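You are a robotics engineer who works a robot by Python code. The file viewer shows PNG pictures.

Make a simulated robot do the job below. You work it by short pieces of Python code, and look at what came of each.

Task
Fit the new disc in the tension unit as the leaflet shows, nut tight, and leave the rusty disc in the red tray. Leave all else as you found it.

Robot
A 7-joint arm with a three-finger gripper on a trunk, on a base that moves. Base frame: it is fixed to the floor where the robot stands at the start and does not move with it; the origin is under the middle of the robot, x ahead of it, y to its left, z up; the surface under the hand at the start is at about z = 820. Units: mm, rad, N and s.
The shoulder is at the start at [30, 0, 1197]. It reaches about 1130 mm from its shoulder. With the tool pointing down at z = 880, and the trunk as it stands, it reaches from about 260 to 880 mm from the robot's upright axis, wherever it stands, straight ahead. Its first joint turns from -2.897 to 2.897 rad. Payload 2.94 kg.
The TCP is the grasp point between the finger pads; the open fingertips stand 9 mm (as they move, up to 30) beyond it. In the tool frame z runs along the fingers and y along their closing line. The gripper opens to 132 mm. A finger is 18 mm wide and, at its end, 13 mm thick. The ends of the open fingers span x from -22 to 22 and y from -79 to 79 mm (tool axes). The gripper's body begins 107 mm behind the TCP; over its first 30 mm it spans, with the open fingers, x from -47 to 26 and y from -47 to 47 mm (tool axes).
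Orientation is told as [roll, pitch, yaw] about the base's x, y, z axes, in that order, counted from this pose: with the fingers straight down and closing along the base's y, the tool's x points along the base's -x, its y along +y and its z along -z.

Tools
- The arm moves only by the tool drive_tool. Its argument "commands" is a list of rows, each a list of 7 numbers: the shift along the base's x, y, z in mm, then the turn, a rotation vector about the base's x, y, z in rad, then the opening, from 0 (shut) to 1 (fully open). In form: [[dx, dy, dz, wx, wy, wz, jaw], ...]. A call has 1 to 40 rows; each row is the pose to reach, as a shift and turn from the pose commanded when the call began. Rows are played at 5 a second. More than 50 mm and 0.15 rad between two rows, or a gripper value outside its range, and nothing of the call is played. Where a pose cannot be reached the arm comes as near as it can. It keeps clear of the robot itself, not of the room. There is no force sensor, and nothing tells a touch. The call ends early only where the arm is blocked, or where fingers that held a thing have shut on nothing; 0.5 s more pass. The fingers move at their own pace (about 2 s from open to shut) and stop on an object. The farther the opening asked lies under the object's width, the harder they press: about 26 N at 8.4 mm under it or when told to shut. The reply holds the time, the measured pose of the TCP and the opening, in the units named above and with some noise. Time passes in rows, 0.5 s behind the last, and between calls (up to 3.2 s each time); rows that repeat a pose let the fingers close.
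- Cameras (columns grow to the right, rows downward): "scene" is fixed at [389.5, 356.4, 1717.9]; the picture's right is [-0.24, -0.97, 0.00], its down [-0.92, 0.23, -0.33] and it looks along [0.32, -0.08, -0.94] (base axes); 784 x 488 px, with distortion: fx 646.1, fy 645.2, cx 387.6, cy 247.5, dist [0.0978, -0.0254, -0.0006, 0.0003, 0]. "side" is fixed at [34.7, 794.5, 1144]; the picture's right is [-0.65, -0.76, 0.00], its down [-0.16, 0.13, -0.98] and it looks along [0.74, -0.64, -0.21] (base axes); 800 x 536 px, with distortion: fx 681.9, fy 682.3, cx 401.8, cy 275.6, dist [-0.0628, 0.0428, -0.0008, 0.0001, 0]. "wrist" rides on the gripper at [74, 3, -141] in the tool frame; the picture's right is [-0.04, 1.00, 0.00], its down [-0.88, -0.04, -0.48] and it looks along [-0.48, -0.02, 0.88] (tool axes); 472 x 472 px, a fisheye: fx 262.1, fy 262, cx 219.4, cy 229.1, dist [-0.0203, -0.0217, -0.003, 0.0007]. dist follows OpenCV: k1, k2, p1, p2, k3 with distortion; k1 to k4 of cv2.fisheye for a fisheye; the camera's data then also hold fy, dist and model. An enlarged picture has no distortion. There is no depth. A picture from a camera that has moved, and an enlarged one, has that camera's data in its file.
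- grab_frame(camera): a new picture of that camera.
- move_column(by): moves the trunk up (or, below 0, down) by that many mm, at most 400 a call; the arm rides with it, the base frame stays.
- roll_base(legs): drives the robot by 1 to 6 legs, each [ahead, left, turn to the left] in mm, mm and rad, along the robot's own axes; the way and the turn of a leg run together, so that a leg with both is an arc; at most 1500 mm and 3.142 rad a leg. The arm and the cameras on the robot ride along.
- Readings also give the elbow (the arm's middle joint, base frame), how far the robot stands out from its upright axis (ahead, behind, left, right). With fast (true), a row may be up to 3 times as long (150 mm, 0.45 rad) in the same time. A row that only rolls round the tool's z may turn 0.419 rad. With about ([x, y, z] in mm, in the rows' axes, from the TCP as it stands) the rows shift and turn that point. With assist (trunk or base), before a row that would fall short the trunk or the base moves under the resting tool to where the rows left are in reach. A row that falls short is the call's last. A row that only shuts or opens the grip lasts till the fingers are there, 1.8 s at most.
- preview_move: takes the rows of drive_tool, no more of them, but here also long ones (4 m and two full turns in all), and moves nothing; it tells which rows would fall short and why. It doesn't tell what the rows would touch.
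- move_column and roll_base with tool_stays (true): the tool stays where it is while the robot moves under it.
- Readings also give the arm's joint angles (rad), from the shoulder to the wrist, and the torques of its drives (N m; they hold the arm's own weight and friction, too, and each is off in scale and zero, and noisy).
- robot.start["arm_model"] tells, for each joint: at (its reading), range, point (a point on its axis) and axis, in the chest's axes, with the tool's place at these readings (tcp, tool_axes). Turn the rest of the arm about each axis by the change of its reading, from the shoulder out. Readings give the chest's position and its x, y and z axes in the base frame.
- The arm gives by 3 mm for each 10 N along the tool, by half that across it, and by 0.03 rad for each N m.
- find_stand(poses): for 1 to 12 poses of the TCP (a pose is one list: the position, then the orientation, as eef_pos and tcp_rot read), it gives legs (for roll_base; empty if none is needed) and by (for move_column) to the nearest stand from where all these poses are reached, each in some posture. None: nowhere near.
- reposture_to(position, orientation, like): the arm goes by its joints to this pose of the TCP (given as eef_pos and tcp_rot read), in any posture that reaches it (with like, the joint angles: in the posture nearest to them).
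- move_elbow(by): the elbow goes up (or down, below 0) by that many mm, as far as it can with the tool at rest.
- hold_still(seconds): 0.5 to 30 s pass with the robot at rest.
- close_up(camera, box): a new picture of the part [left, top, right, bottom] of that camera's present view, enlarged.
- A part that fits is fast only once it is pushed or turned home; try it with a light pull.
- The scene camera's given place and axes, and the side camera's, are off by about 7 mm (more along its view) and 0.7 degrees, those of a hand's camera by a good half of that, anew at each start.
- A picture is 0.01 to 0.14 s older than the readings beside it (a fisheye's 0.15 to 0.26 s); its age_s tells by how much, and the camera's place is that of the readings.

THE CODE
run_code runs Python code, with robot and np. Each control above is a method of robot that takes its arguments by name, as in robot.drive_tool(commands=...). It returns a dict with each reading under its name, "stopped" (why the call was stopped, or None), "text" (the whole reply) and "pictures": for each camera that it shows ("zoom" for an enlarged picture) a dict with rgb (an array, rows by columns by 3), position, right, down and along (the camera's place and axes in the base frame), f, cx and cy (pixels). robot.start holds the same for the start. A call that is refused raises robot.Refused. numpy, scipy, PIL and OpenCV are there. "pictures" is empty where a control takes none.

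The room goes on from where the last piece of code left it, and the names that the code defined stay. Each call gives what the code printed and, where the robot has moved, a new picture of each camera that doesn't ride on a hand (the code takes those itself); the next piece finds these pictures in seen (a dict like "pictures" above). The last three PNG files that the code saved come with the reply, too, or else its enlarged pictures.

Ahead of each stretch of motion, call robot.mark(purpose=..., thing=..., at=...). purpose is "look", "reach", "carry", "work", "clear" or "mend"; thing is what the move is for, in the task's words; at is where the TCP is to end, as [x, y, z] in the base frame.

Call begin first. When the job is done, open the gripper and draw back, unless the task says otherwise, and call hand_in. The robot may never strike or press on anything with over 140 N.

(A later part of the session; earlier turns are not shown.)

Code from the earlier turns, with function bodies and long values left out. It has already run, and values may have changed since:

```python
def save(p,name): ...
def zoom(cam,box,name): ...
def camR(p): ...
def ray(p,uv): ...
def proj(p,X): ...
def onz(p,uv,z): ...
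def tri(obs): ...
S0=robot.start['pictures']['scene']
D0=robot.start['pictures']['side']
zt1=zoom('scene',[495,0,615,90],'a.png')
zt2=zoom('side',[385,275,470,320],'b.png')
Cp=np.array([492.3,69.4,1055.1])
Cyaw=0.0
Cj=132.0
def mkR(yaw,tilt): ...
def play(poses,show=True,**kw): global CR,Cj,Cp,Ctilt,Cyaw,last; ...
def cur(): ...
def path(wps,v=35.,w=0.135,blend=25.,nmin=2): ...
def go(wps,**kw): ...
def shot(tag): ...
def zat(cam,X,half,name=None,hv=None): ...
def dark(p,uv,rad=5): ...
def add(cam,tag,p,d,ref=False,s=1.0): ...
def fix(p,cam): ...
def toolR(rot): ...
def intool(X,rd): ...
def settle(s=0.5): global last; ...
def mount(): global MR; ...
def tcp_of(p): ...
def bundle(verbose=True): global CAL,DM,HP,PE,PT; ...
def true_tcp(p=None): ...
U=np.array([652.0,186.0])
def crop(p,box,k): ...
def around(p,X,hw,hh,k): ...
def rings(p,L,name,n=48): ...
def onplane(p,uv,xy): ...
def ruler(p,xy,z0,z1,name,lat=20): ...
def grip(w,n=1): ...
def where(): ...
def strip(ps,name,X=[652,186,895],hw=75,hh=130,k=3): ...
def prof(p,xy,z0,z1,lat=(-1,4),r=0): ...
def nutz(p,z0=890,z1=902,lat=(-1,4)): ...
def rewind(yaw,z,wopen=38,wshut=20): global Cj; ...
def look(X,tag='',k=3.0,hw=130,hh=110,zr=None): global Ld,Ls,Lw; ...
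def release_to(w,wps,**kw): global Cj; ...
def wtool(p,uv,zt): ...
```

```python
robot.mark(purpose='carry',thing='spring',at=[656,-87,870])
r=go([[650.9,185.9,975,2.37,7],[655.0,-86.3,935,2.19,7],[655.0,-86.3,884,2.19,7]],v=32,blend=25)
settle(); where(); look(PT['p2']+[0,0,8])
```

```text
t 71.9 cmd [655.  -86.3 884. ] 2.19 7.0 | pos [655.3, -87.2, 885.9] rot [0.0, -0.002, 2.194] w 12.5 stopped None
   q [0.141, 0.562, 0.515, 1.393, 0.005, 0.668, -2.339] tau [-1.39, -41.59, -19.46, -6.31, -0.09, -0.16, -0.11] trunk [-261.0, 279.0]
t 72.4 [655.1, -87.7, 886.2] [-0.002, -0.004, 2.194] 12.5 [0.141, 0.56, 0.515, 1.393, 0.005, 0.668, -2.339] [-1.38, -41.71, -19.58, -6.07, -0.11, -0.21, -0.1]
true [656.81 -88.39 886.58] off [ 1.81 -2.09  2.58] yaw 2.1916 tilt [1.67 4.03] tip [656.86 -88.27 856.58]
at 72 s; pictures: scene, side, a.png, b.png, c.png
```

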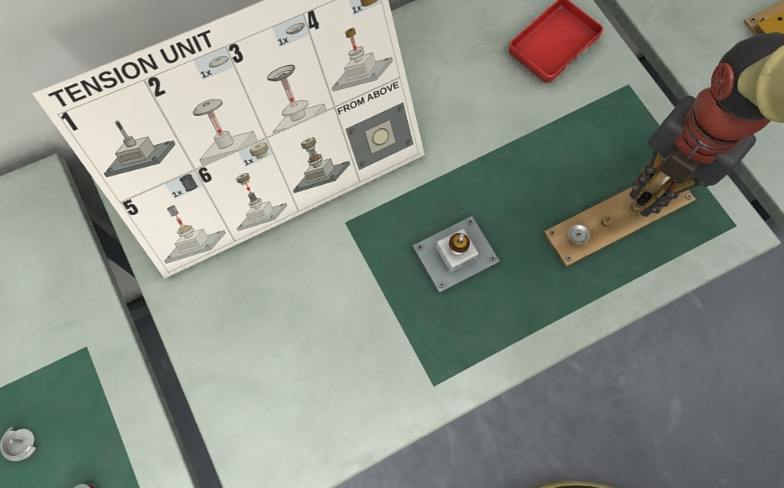

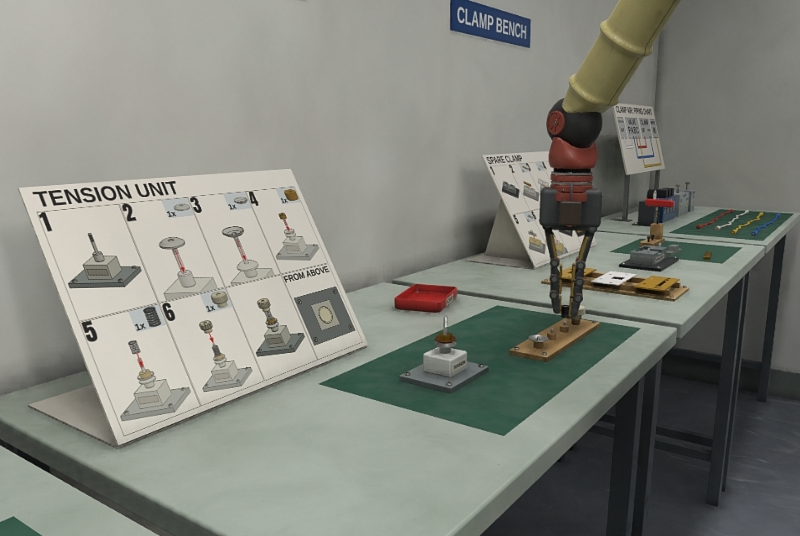

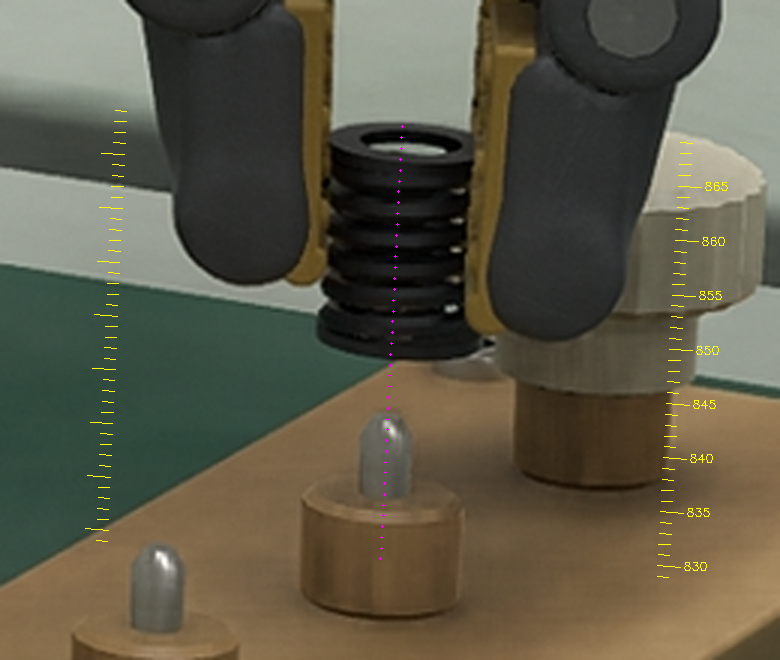

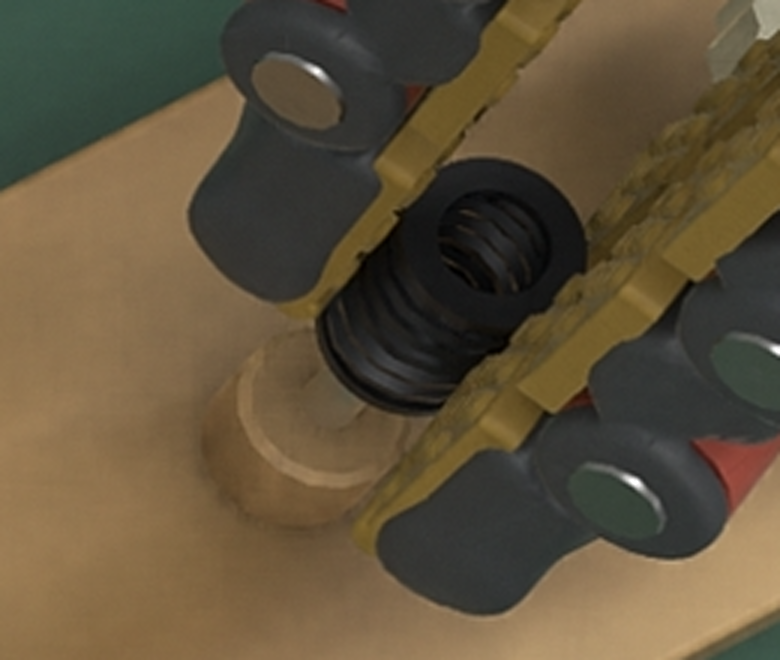

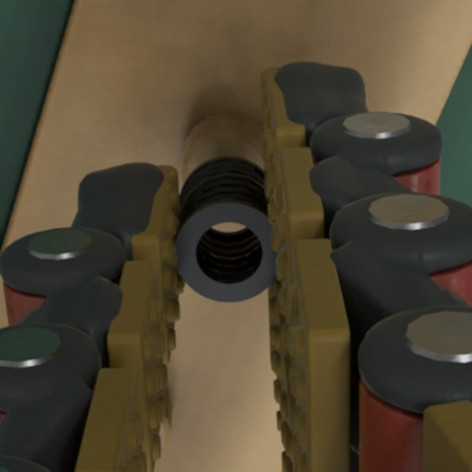

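```python
def pegrings(n): 
    p=PT[n]; c=(0,255,255); return [(np.r_[p[:2],834.6],7,c),(np.r_[p[:2],835.2],2.25,c),(np.r_[p[:2],826.2],7,c)]
Xs,e=tri([(Ld,(411,143)),(Ls,(494,242))]); print(Xs,e,Xs-PT['p2'])
L=[(Xs,4.2),(Xs,7.1),(Xs-[0,0,18],7.1)]+pegrings('p2')
rings(Ld,L,'a.png'); rings(Ls,L,'b.png')
print(wtool(Lw,(228,252),16.3))
```

```text
[655.81 -88.83 867.12] [0.1, 0.1] [ 0.12 -1.78 25.22]
[ 1.09  0.95 16.3 ]
at 72 s; pictures: a.png, b.png
```

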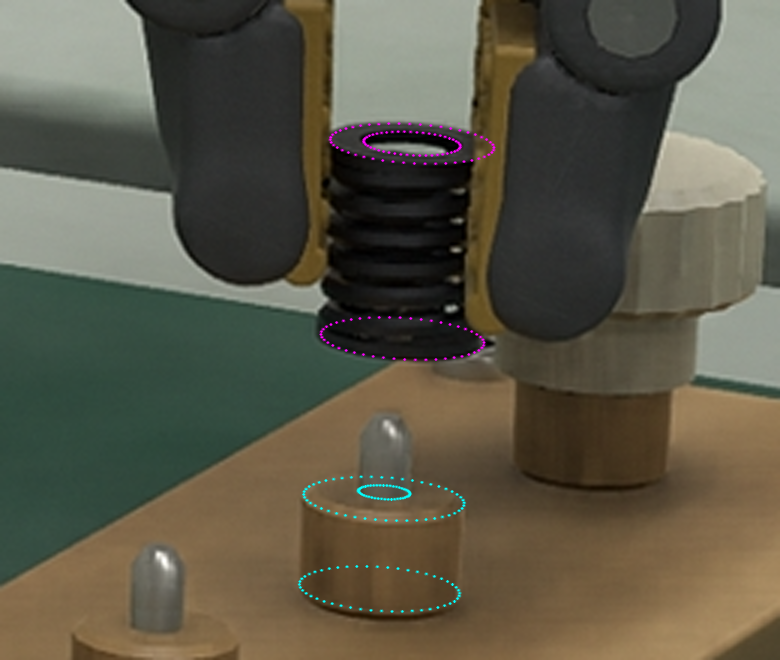

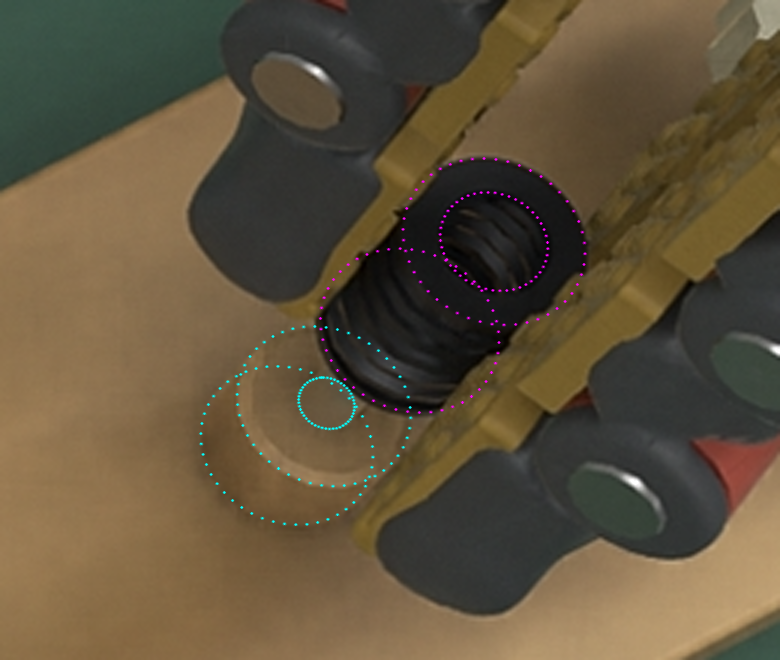

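```python
r=go([[654.9,-84.7,879.5,2.19,7],[654.9,-84.7,869.8,2.19,7]],v=6,blend=2); where()
look(PT['p2']+[0,0,2])
```

```text
t 73.8 cmd [654.9 -84.7 869.8] 2.19 7.0 | pos [654.9, -86.4, 872.4] rot [0.0, -0.002, 2.194] w 12.5 stopped None
   q [0.14, 0.595, 0.494, 1.405, 0.005, 0.642, -2.335] tau [-1.41, -39.28, -17.72, -5.69, 0.14, 0.06, -0.1] trunk [-261.0, 279.0]
true [657.01 -86.25 871.28] off [ 2.11 -1.55  1.48] yaw 2.1919 tilt [0.42 2.96] tip [657.03 -86.16 841.28]
at 74 s; pictures: scene, side, a.png, b.png, c.png
```

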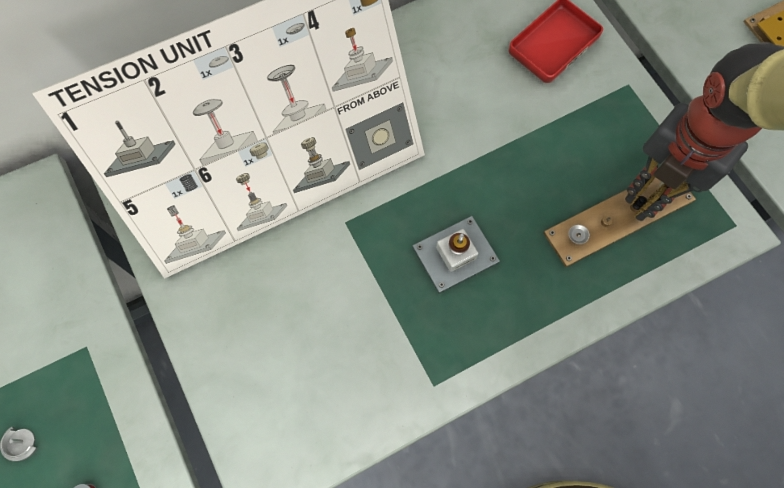

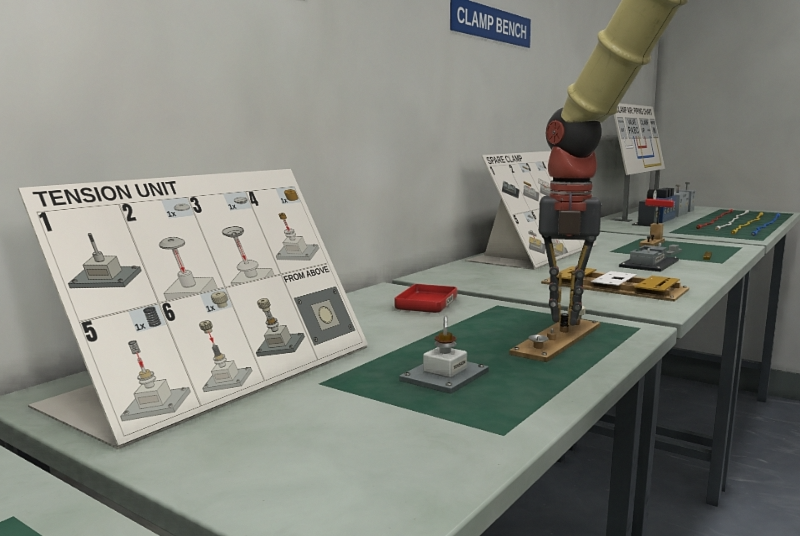

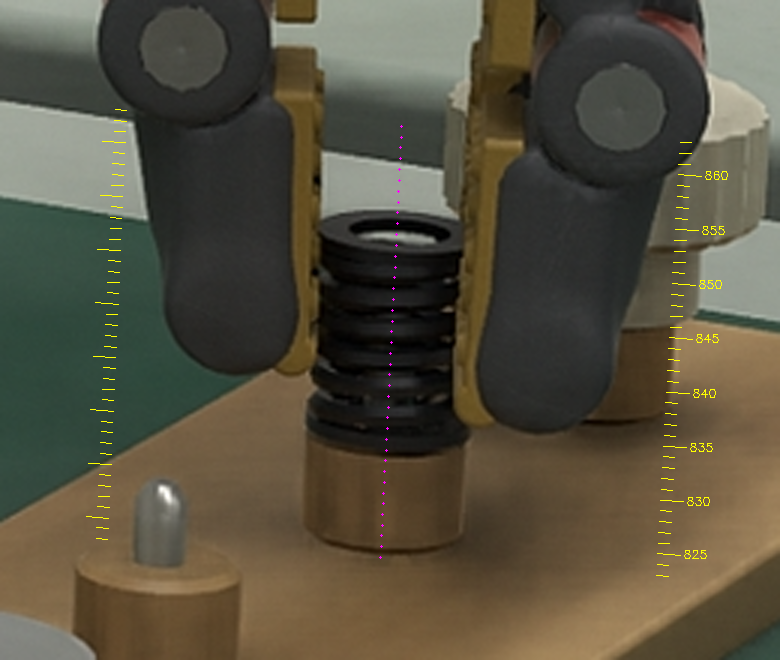

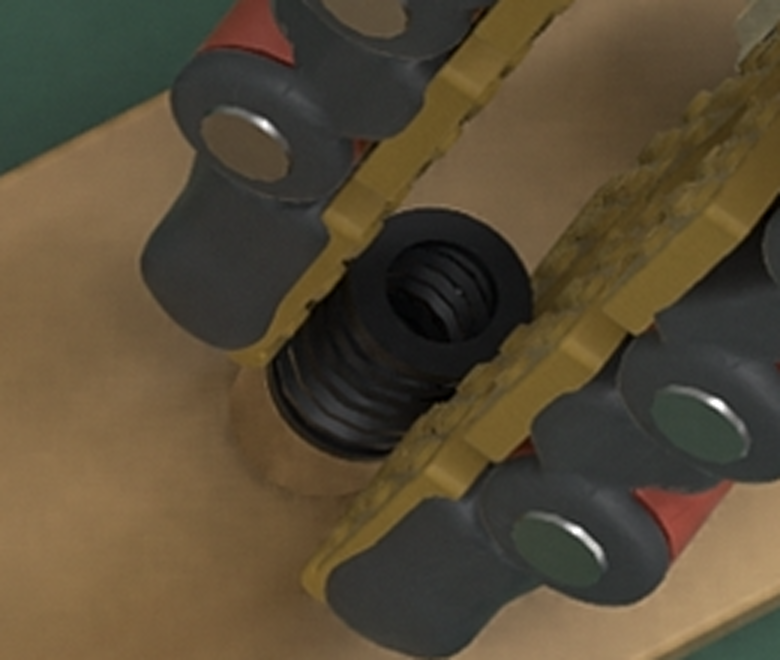

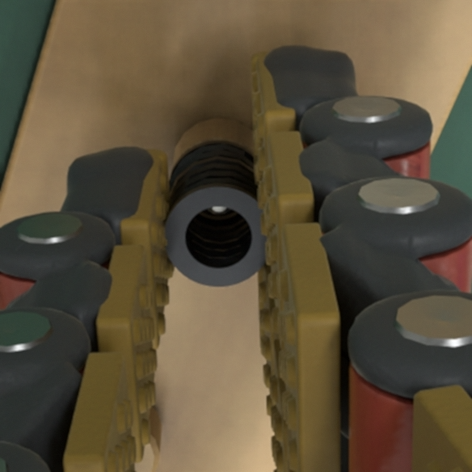

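```python
robot.mark(purpose='clear',thing='spring',at=[656,-87,870])
grip(26)
robot.mark(purpose='reach',thing='spacer',at=[652,186,901])
r=go([[654.9,-84.7,925,2.19,26],[650.9,185.6,970,2.37,26],[650.9,185.6,902.5,2.37,26]],v=36,blend=28); settle(); where()
look([652,186,882])
```

```text
t 74.8 cmd [654.9 -84.7 869.8] 2.19 26.0 | pos [654.4, -86.4, 872.1] rot [0.002, -0.002, 2.194] w 25.5 stopped None
   q [0.138, 0.595, 0.494, 1.405, 0.002, 0.644, -2.334] tau [-0.78, -42.06, -19.47, -6.14, 0.03, -0.15, -0.11] trunk [-261.0, 279.0]
t 78.4 cmd [650.9 185.6 902.5] 2.37 26.0 | pos [650.7, 184.0, 904.6] rot [0.003, 0.004, 2.373] w 25.5 stopped None
   q [-0.29, 0.578, 0.468, 1.375, -0.005, 0.717, -2.08] tau [-1.11, -43.09, -19.64, -6.1, 0.08, -0.17, -0.16] trunk [-261.0, 279.0]
t 78.9 [650.7, 183.9, 904.6] [0.003, 0.002, 2.373] 25.5 [-0.29, 0.578, 0.468, 1.374, -0.005, 0.717, -2.08] [-0.95, -42.5, -19.93, -6.34, -0.08, -0.04, -0.16]
true [650.96 184.62 904.6 ] off [ 0.06 -0.98  2.1 ] yaw 2.3716 tilt [ 0.33 -3.41] tip [650.97 184.52 874.6 ]
at 79 s; pictures: scene, side, a.png, b.png, c.png
```

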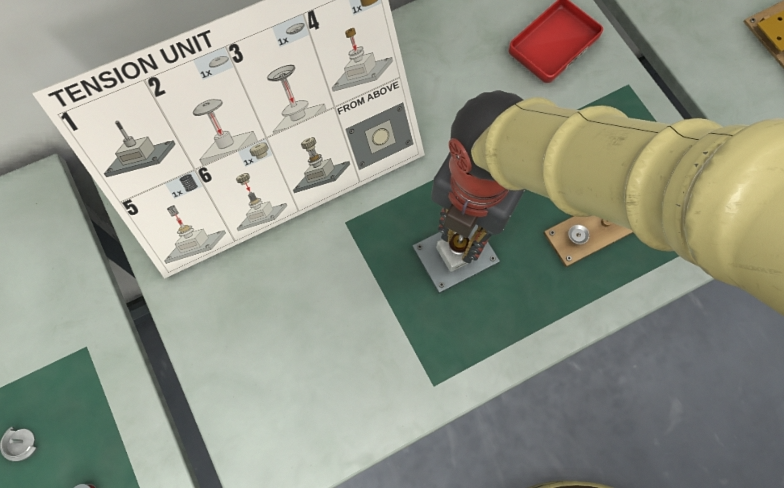

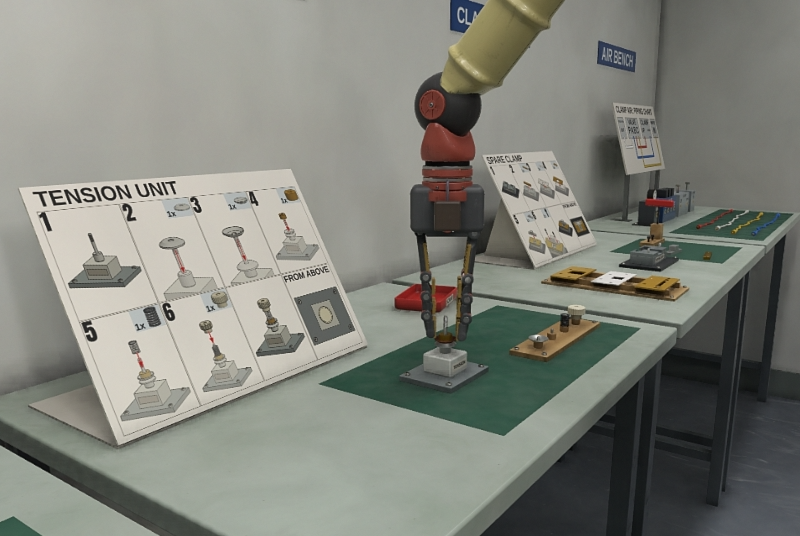

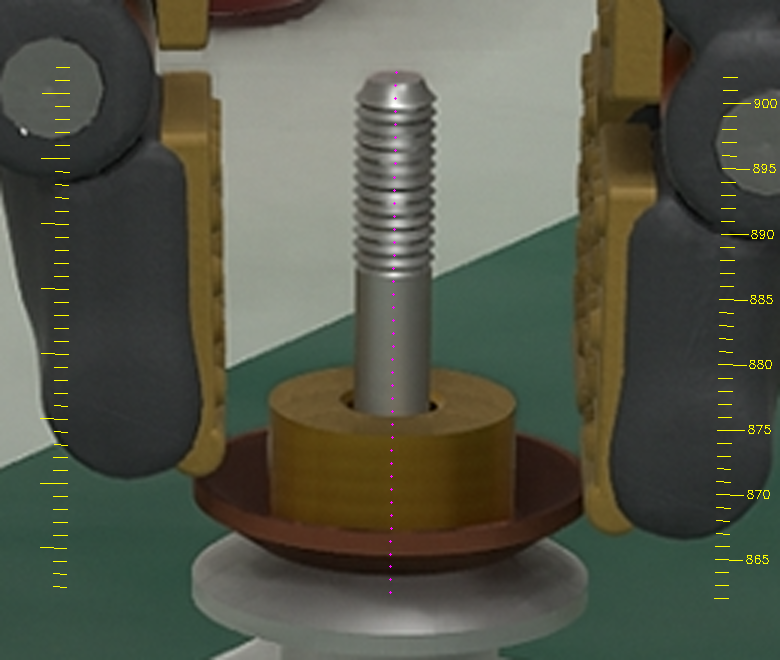

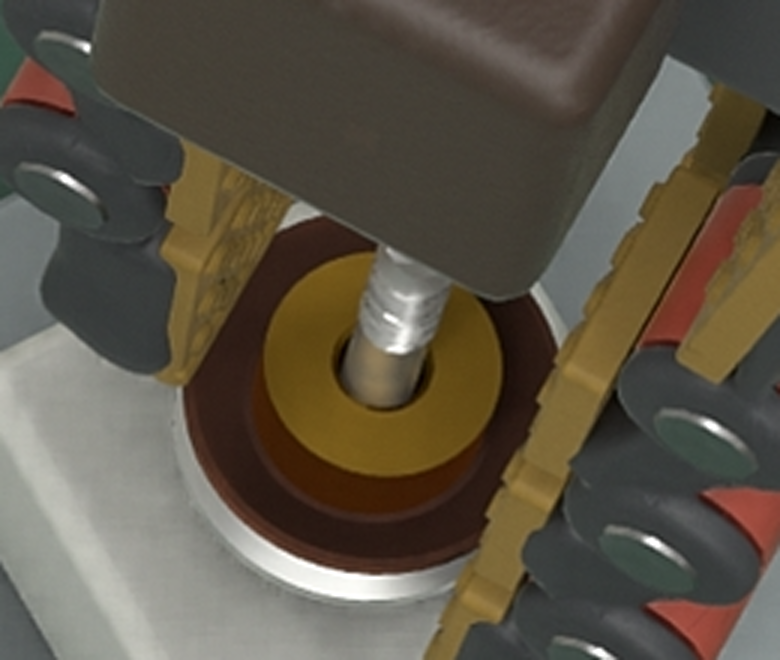

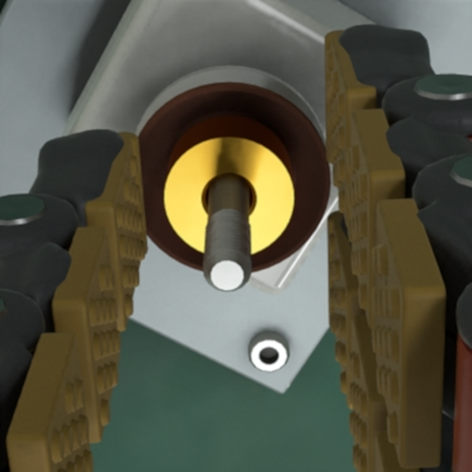

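```python
def axes(yaw): return np.array([-np.cos(yaw),-np.sin(yaw),0]),np.array([-np.sin(yaw),np.cos(yaw),0])
def hand_from_thumb(ud,us):
    X,e=tri([(Ld,ud),(Ls,us)]); ex,ey=axes(Cyaw); w=last['gripper_width']
    C=X+10.26*ex+(w/2+13.1)*ey; print('axis xy',C[:2],'off',C[:2]-Cp[:2],'tip z %.2f'%(X[2]-29.1),'tip-cmd %.2f'%(X[2]-29.1-Cp[2]),e); return C
hand_from_thumb((50,87),(62,194))
print(onplane(Ld,(200,475),U)+[0,9*.3],onplane(Ld,(226,400),U),onplane(Ld,(576,400),U))
print(wtool(Lw,(229,275),902.3-901.7),wtool(Lw,(229,199),902.3-877))
print('spacer top',tri([(Ld,(392,402)),(Ls,(383,364))]))
```

```text
axis xy [651.32 185.56] off [ 0.42 -0.04] tip z 874.27 tip-cmd -28.23 [0.1, 0.1]
[-14.14 873.52] [-12.26 876.64] [ 13.56 877.09]
[ 0.7  -0.22  0.6 ] [ 0.42 -0.49 25.3 ]
spacer top (array([651.48, 186.41, 876.89]), [0.1, 0.1])
at 79 s; pictures: none, as the robot has not moved
```

```python
r=play([[651.5,186.2,900.5,2.37,26],[651.6,186.3,899.7,2.37,26],[651.6,186.3,899.7,2.37,11]]); where()
look([652,186,882])
```

```text
t 80.8 cmd [651.6 186.3 899.7] 2.37 11.0 | pos [650.3, 184.9, 902.6] rot [0.006, 0.001, 2.366] w 16.7 stopped None
   q [-0.29, 0.586, 0.468, 1.368, -0.003, 0.719, -2.072] tau [-1.44, -42.27, -20.05, -5.82, 0.05, -0.03, -0.24] trunk [-261.0, 279.0]
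true [651.49 185.77 901.6 ] off [-0.11 -0.53  1.9 ] yaw 2.3629 tilt [-2.1 -4. ] tip [651.43 185.65 871.6 ]
at 81 s; pictures: scene, side, a.png, b.png, c.png
```

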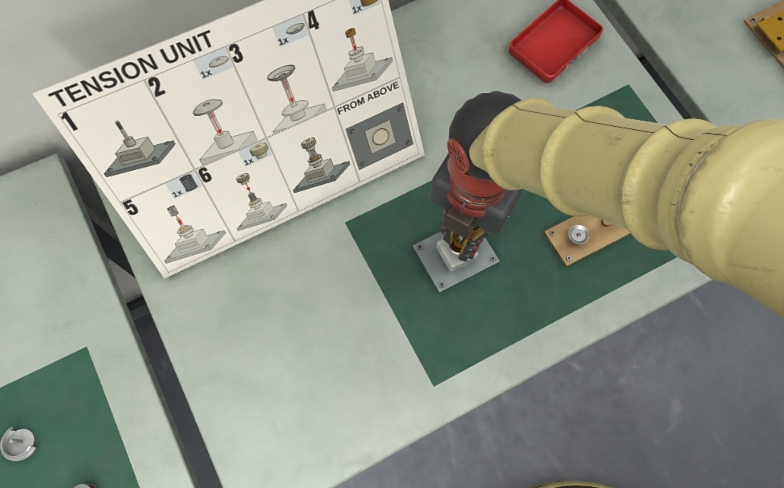

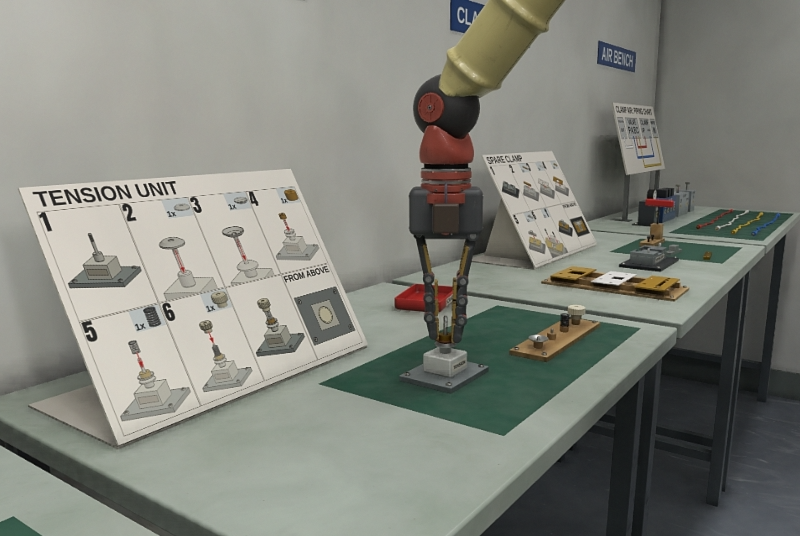

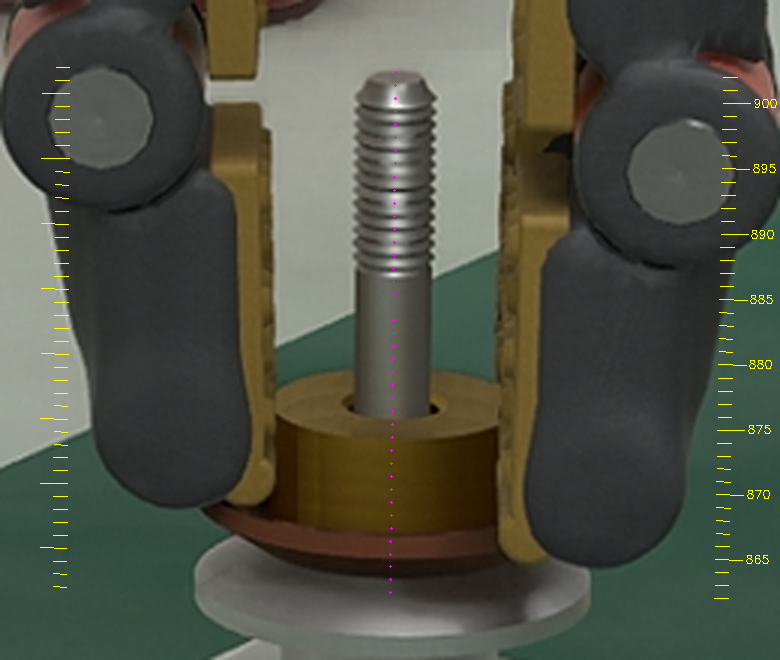

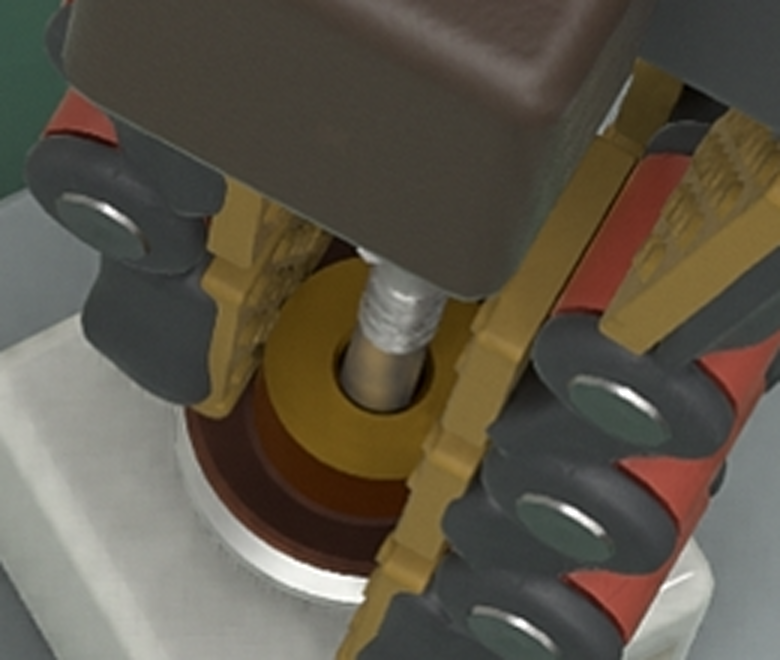

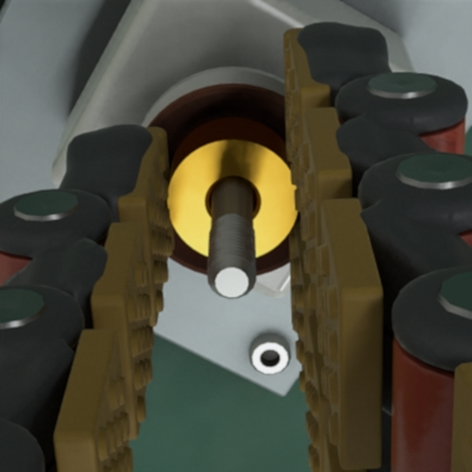

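```python
def path(wps,v=35.,w=0.135,blend=25.,nmin=2,slow0=None,slow1=None):
    """slow0/slow1=(length mm, mm per row): gentler first/last stretch"""
    P=[cur()]
    for q in wps:
        q=list(q); q=q+list(P[-1][len(q):]); P.append(np.array(q,float))
    pts=[P[0]]
    for i in range(1,len(P)-1):
        a,b,c=P[i-1],P[i],P[i+1]
        la=max(np.linalg.norm((b-a)[:3]),1e-6);lc=max(np.linalg.norm((c-b)[:3]),1e-6)
        s=b+(a-b)*min(0.5,blend/la); e=b+(c-b)*min(0.5,blend/lc)
        pts+=list(np.linspace(pts[-1],s,30)[1:-1])
        for t in np.linspace(0,1,20): pts.append((1-t)**2*s+2*t*(1-t)*b+t*t*e)
    pts+=list(np.linspace(pts[-1],P[-1],30)[1:]); pts=np.array(pts); d=np.diff(pts,axis=0)
    dl=np.linalg.norm(d[:,:3],axis=1); sl=np.cumsum(dl); vv=np.full(len(dl),float(v))
    if slow0: vv=np.minimum(vv,slow0[1]+0.45*np.clip(sl-slow0[0],0,None))
    if slow1: vv=np.minimum(vv,slow1[1]+0.45*np.clip(sl[-1]-sl-slow1[0],0,None))
    cost=np.maximum(dl/vv,np.linalg.norm(d[:,[3,5,6]],axis=1)/w)+1e-9
    s=np.r_[0,np.cumsum(cost)];L=s[-1]
    n=max(nmin,int(np.ceil(L)))
    while True:
        k=np.arange(n); vel=np.minimum(1,np.minimum((k+1)/2.5,(n-k-0.3)/3.))
        if vel.sum()>=L: break
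        n+=1
    ss=np.cumsum(vel)/vel.sum()*L
    return [np.array([np.interp(x,s,pts[:,j]) for j in range(7)]) for x in ss]
robot.mark(purpose='carry',thing='spacer',at=[644,-38,868])
r=go([[651.5,186.2,972,2.37,11],[643.0,-36.6,935,2.21,11],[643.0,-36.6,882,2.21,11]],v=32,blend=25,slow0=(35,11))
settle(); where(); look(PT['p1']+[0,0,10])
```

```text
t 84.5 cmd [643.  -36.6 882. ] 2.21 11.0 | pos [643.6, -38.8, 884.2] rot [0.002, -0.001, 2.209] w 16.7 stopped None
   q [0.063, 0.532, 0.525, 1.445, 0.0, 0.634, -2.271] tau [-1.19, -41.68, -19.02, -5.71, 0.06, -0.21, -0.19] trunk [-261.0, 279.0]
t 85.0 [643.7, -38.7, 884.4] [0.002, -0.001, 2.209] 16.7 [0.063, 0.532, 0.524, 1.445, 0.0, 0.634, -2.271] [-1.71, -40.82, -19.56, -6.2, 0.13, -0.02, -0.14]
true [644.17 -37.05 885.99] off [ 1.17 -0.45  3.99] yaw 2.2050 tilt [ 0.18 -0.3 ] tip [644.17 -37.05 855.99]
at 85 s; pictures: scene, side, a.png, b.png, c.png
```

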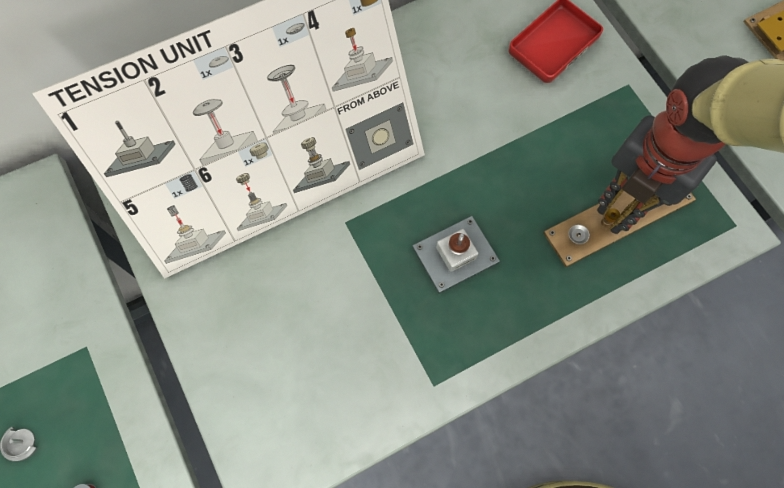

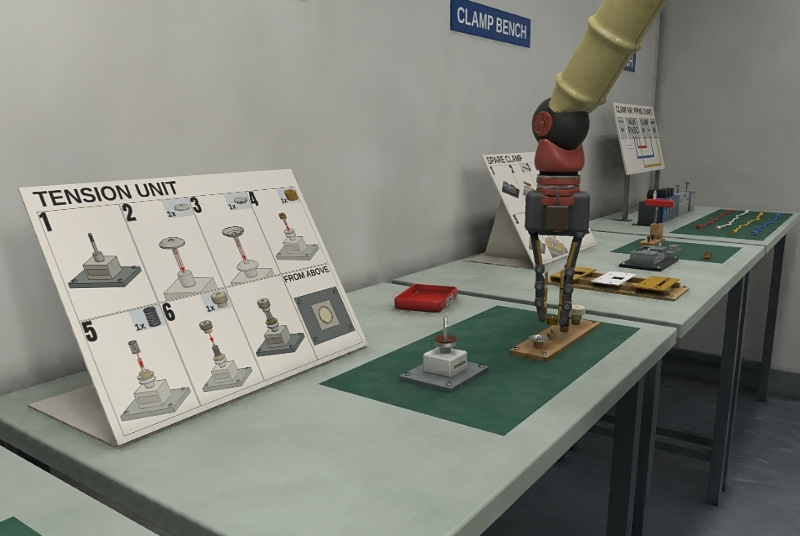

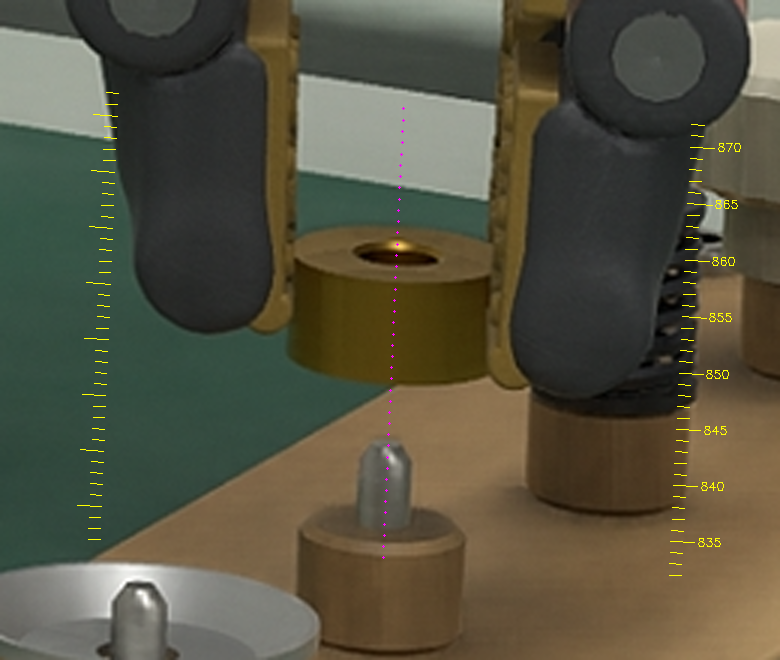

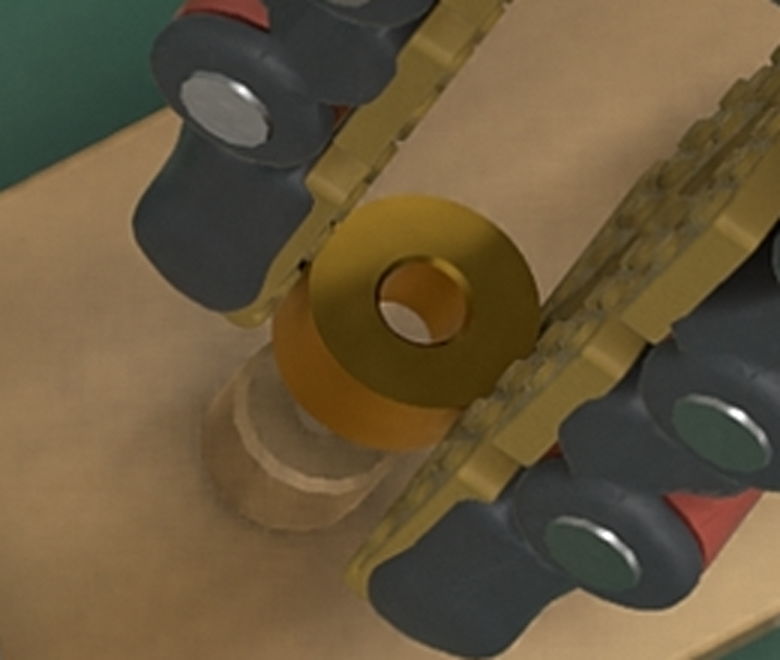

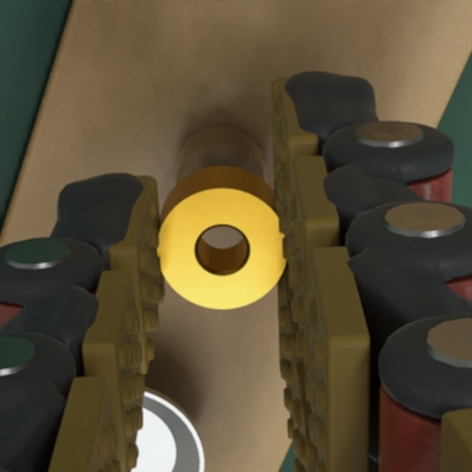

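```python
Xs,e=tri([(Ld,(397,253)),(Ls,(424,301))]); d=Xs-PT['p1']; print(Xs,e,d)
print('peg',tri([(Ld,(384,524)),(Ls,(322,404))]))
L=[(Xs,3.6),(Xs,9),(Xs-[0,0,9],9)]+pegrings('p1')
rings(Ld,L,'a.png'); rings(Ls,L,'b.png')
```

```text
[643.67 -38.42 859.18] [0.2, 0.2] [-0.15 -0.09 17.15]
peg (array([644.21, -38.6 , 834.82]), [0.1, 0.1])
at 85 s; pictures: a.png, b.png
```

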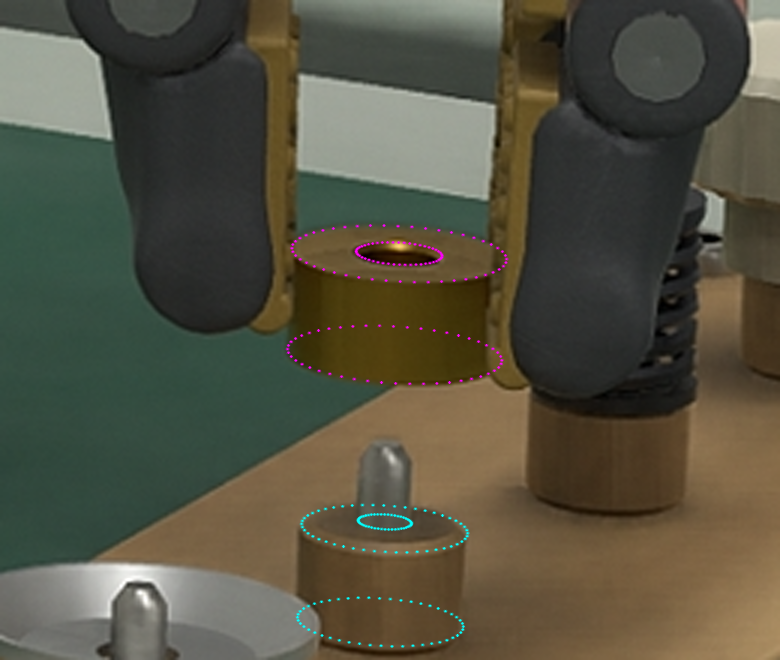

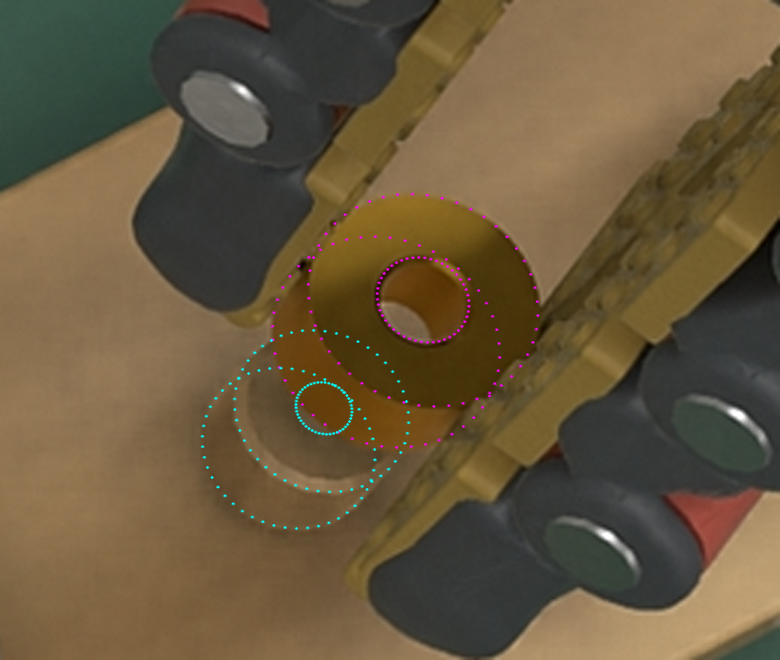

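```python
r=go([[643.2,-36.5,866.9,2.21,11]],v=7); where()
look(PT['p1']+[0,0,2])
t1=fix(zt1,'scene');t2=fix(zt2,'side')
print('rim near-left corner',tri([(t1,(365,410)),(t2,(508,310))]),tri([(t1,(156,232)),(t2,(95,272))]),tri([(t1,(645,160)),(t2,(672,174))]))
for uv in [(365,412),(152,232),(648,160),(430,-10)]: print(onz(t1,uv,840))
print('floor',onz(t1,(355,446),819),onz(t1,(420,45),821))
sc=fix(S0,'scene');sd=fix(D0,'side')
print('mat',tri([(sc,(345,223)),(sd,(319,383))]),tri([(sc,(434,386)),(sd,(504,435))]),tri([(sc,(629,85)),(sd,(496,305))]))
```

```text
t 86.2 cmd [643.2 -36.5 866.9] 2.21 11.0 | pos [643.3, -38.3, 869.5] rot [0.002, -0.001, 2.209] w 16.7 stopped None
   q [0.063, 0.555, 0.532, 1.435, 0.0, 0.614, -2.271] tau [-1.39, -39.1, -18.99, -5.47, -0.04, -0.51, -0.08] trunk [-261.0, 279.0]
true [643.6  -38.51 870.72] off [ 0.4  -2.01  3.82] yaw 2.2076 tilt [-0.61  0.06] tip [643.58 -38.5  840.72]
rim near-left corner (array([891.73, -32.28, 838.35]), [0.9, 0.9]) (array([964.53,   8.86, 838.98]), [0.2, 0.2]) (array([ 953.51, -140.  ,  837.92]), [0.7, 0.7])
[890.88 -30.73 840.  ]
[963.96  10.24 840.  ]
[ 952.53 -139.22  840.  ]
[1025.75  -96.61  840.  ]
floor [892.58 -33.41 819.  ] [1020.92  -96.79  821.  ]
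mat (array([738.24, 332.72, 819.34]), [0.3, 0.3]) (array([476.13, 267.68, 818.22]), [0.1, 0.1]) (array([ 858.47, -154.56,  817.8 ]), [1.8, 1.8])
at 86 s; pictures: scene, side, a.png, b.png, c.png
```

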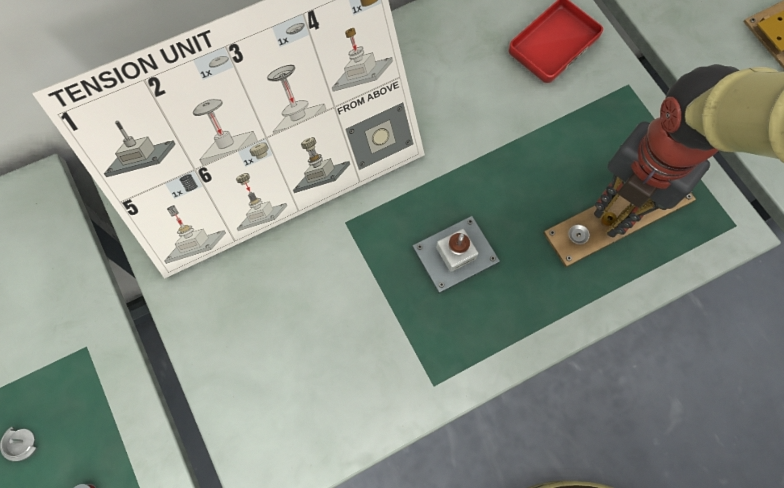

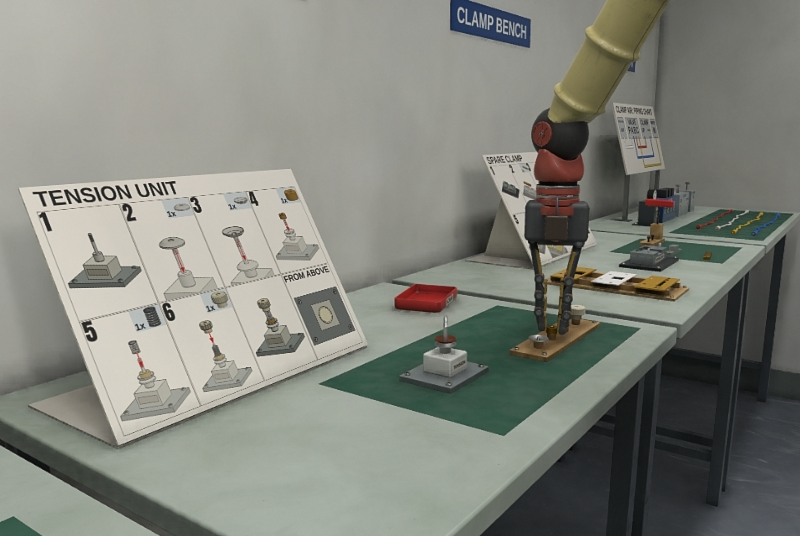

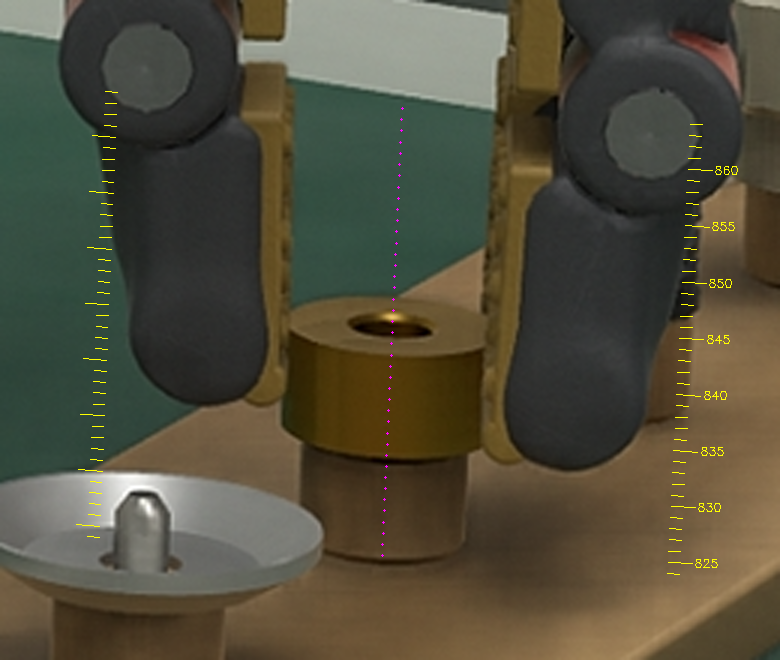

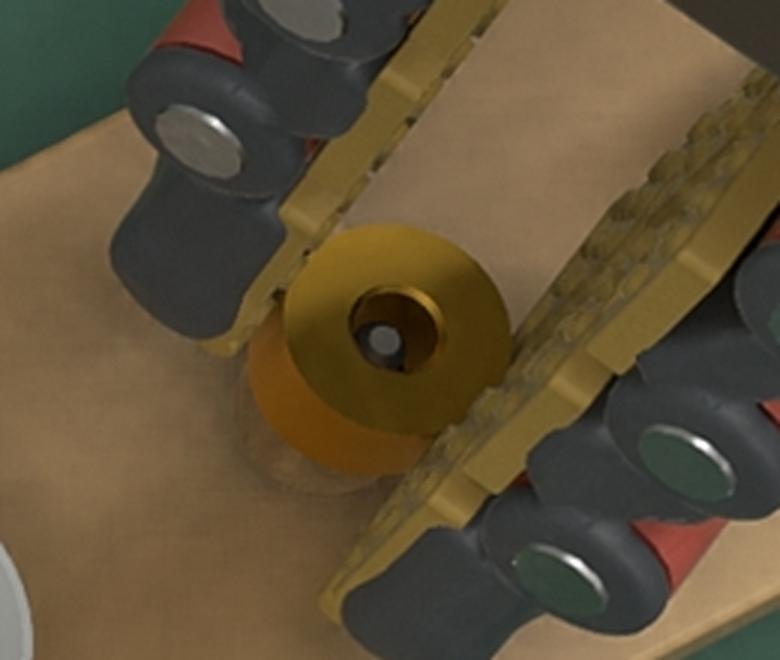

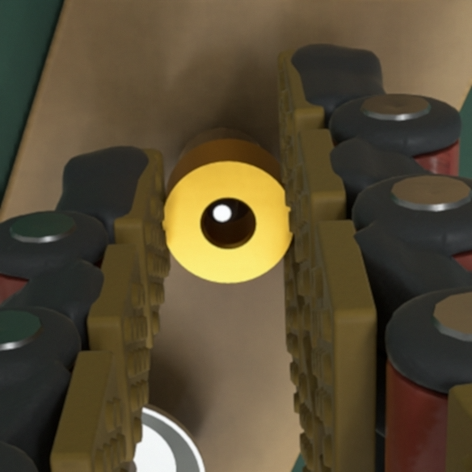

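```python
robot.mark(purpose='clear',thing='spacer',at=[644,-38,867])
grip(28)
robot.mark(purpose='reach',thing='rusty disc',at=[652,186,895])
r=go([[643.2,-36.5,920,2.21,32],[651.5,186.2,970,2.37,38],[651.5,186.2,895.0,2.37,38]],v=36,blend=28); settle(); where()
look([652,186,878],hw=160,k=2.6)
```

```text
t 87.4 cmd [643.2 -36.5 866.9] 2.21 28.0 | pos [643.7, -38.2, 869.1] rot [0.004, -0.001, 2.209] w 28.0 stopped None
   q [0.063, 0.555, 0.532, 1.435, -0.002, 0.614, -2.269] tau [-0.44, -41.07, -19.48, -5.11, 0.02, -0.22, -0.08] trunk [-261.0, 279.0]
t 90.2 cmd [651.5 186.2 895. ] 2.37 38.0 | pos [650.9, 185.6, 897.5] rot [0.002, 0.001, 2.369] w 37.9 stopped None
   q [-0.29, 0.583, 0.485, 1.358, 0.0, 0.71, -2.08] tau [-0.95, -43.82, -19.89, -6.08, 0.08, -0.17, -0.06] trunk [-261.0, 279.0]
t 90.7 [650.9, 185.4, 897.7] [0.002, 0.001, 2.369] 37.9 [-0.29, 0.583, 0.485, 1.358, 0.0, 0.71, -2.08] [-1.3, -42.68, -19.77, -6.12, 0.0, 0.0, -0.09]
true [649.99 185.85 896.9 ] off [-1.51 -0.35  1.9 ] yaw 2.3673 tilt [-1.87  0.21] tip [649.93 185.86 866.9 ]
at 91 s; pictures: scene, side, a.png, b.png, c.png
```

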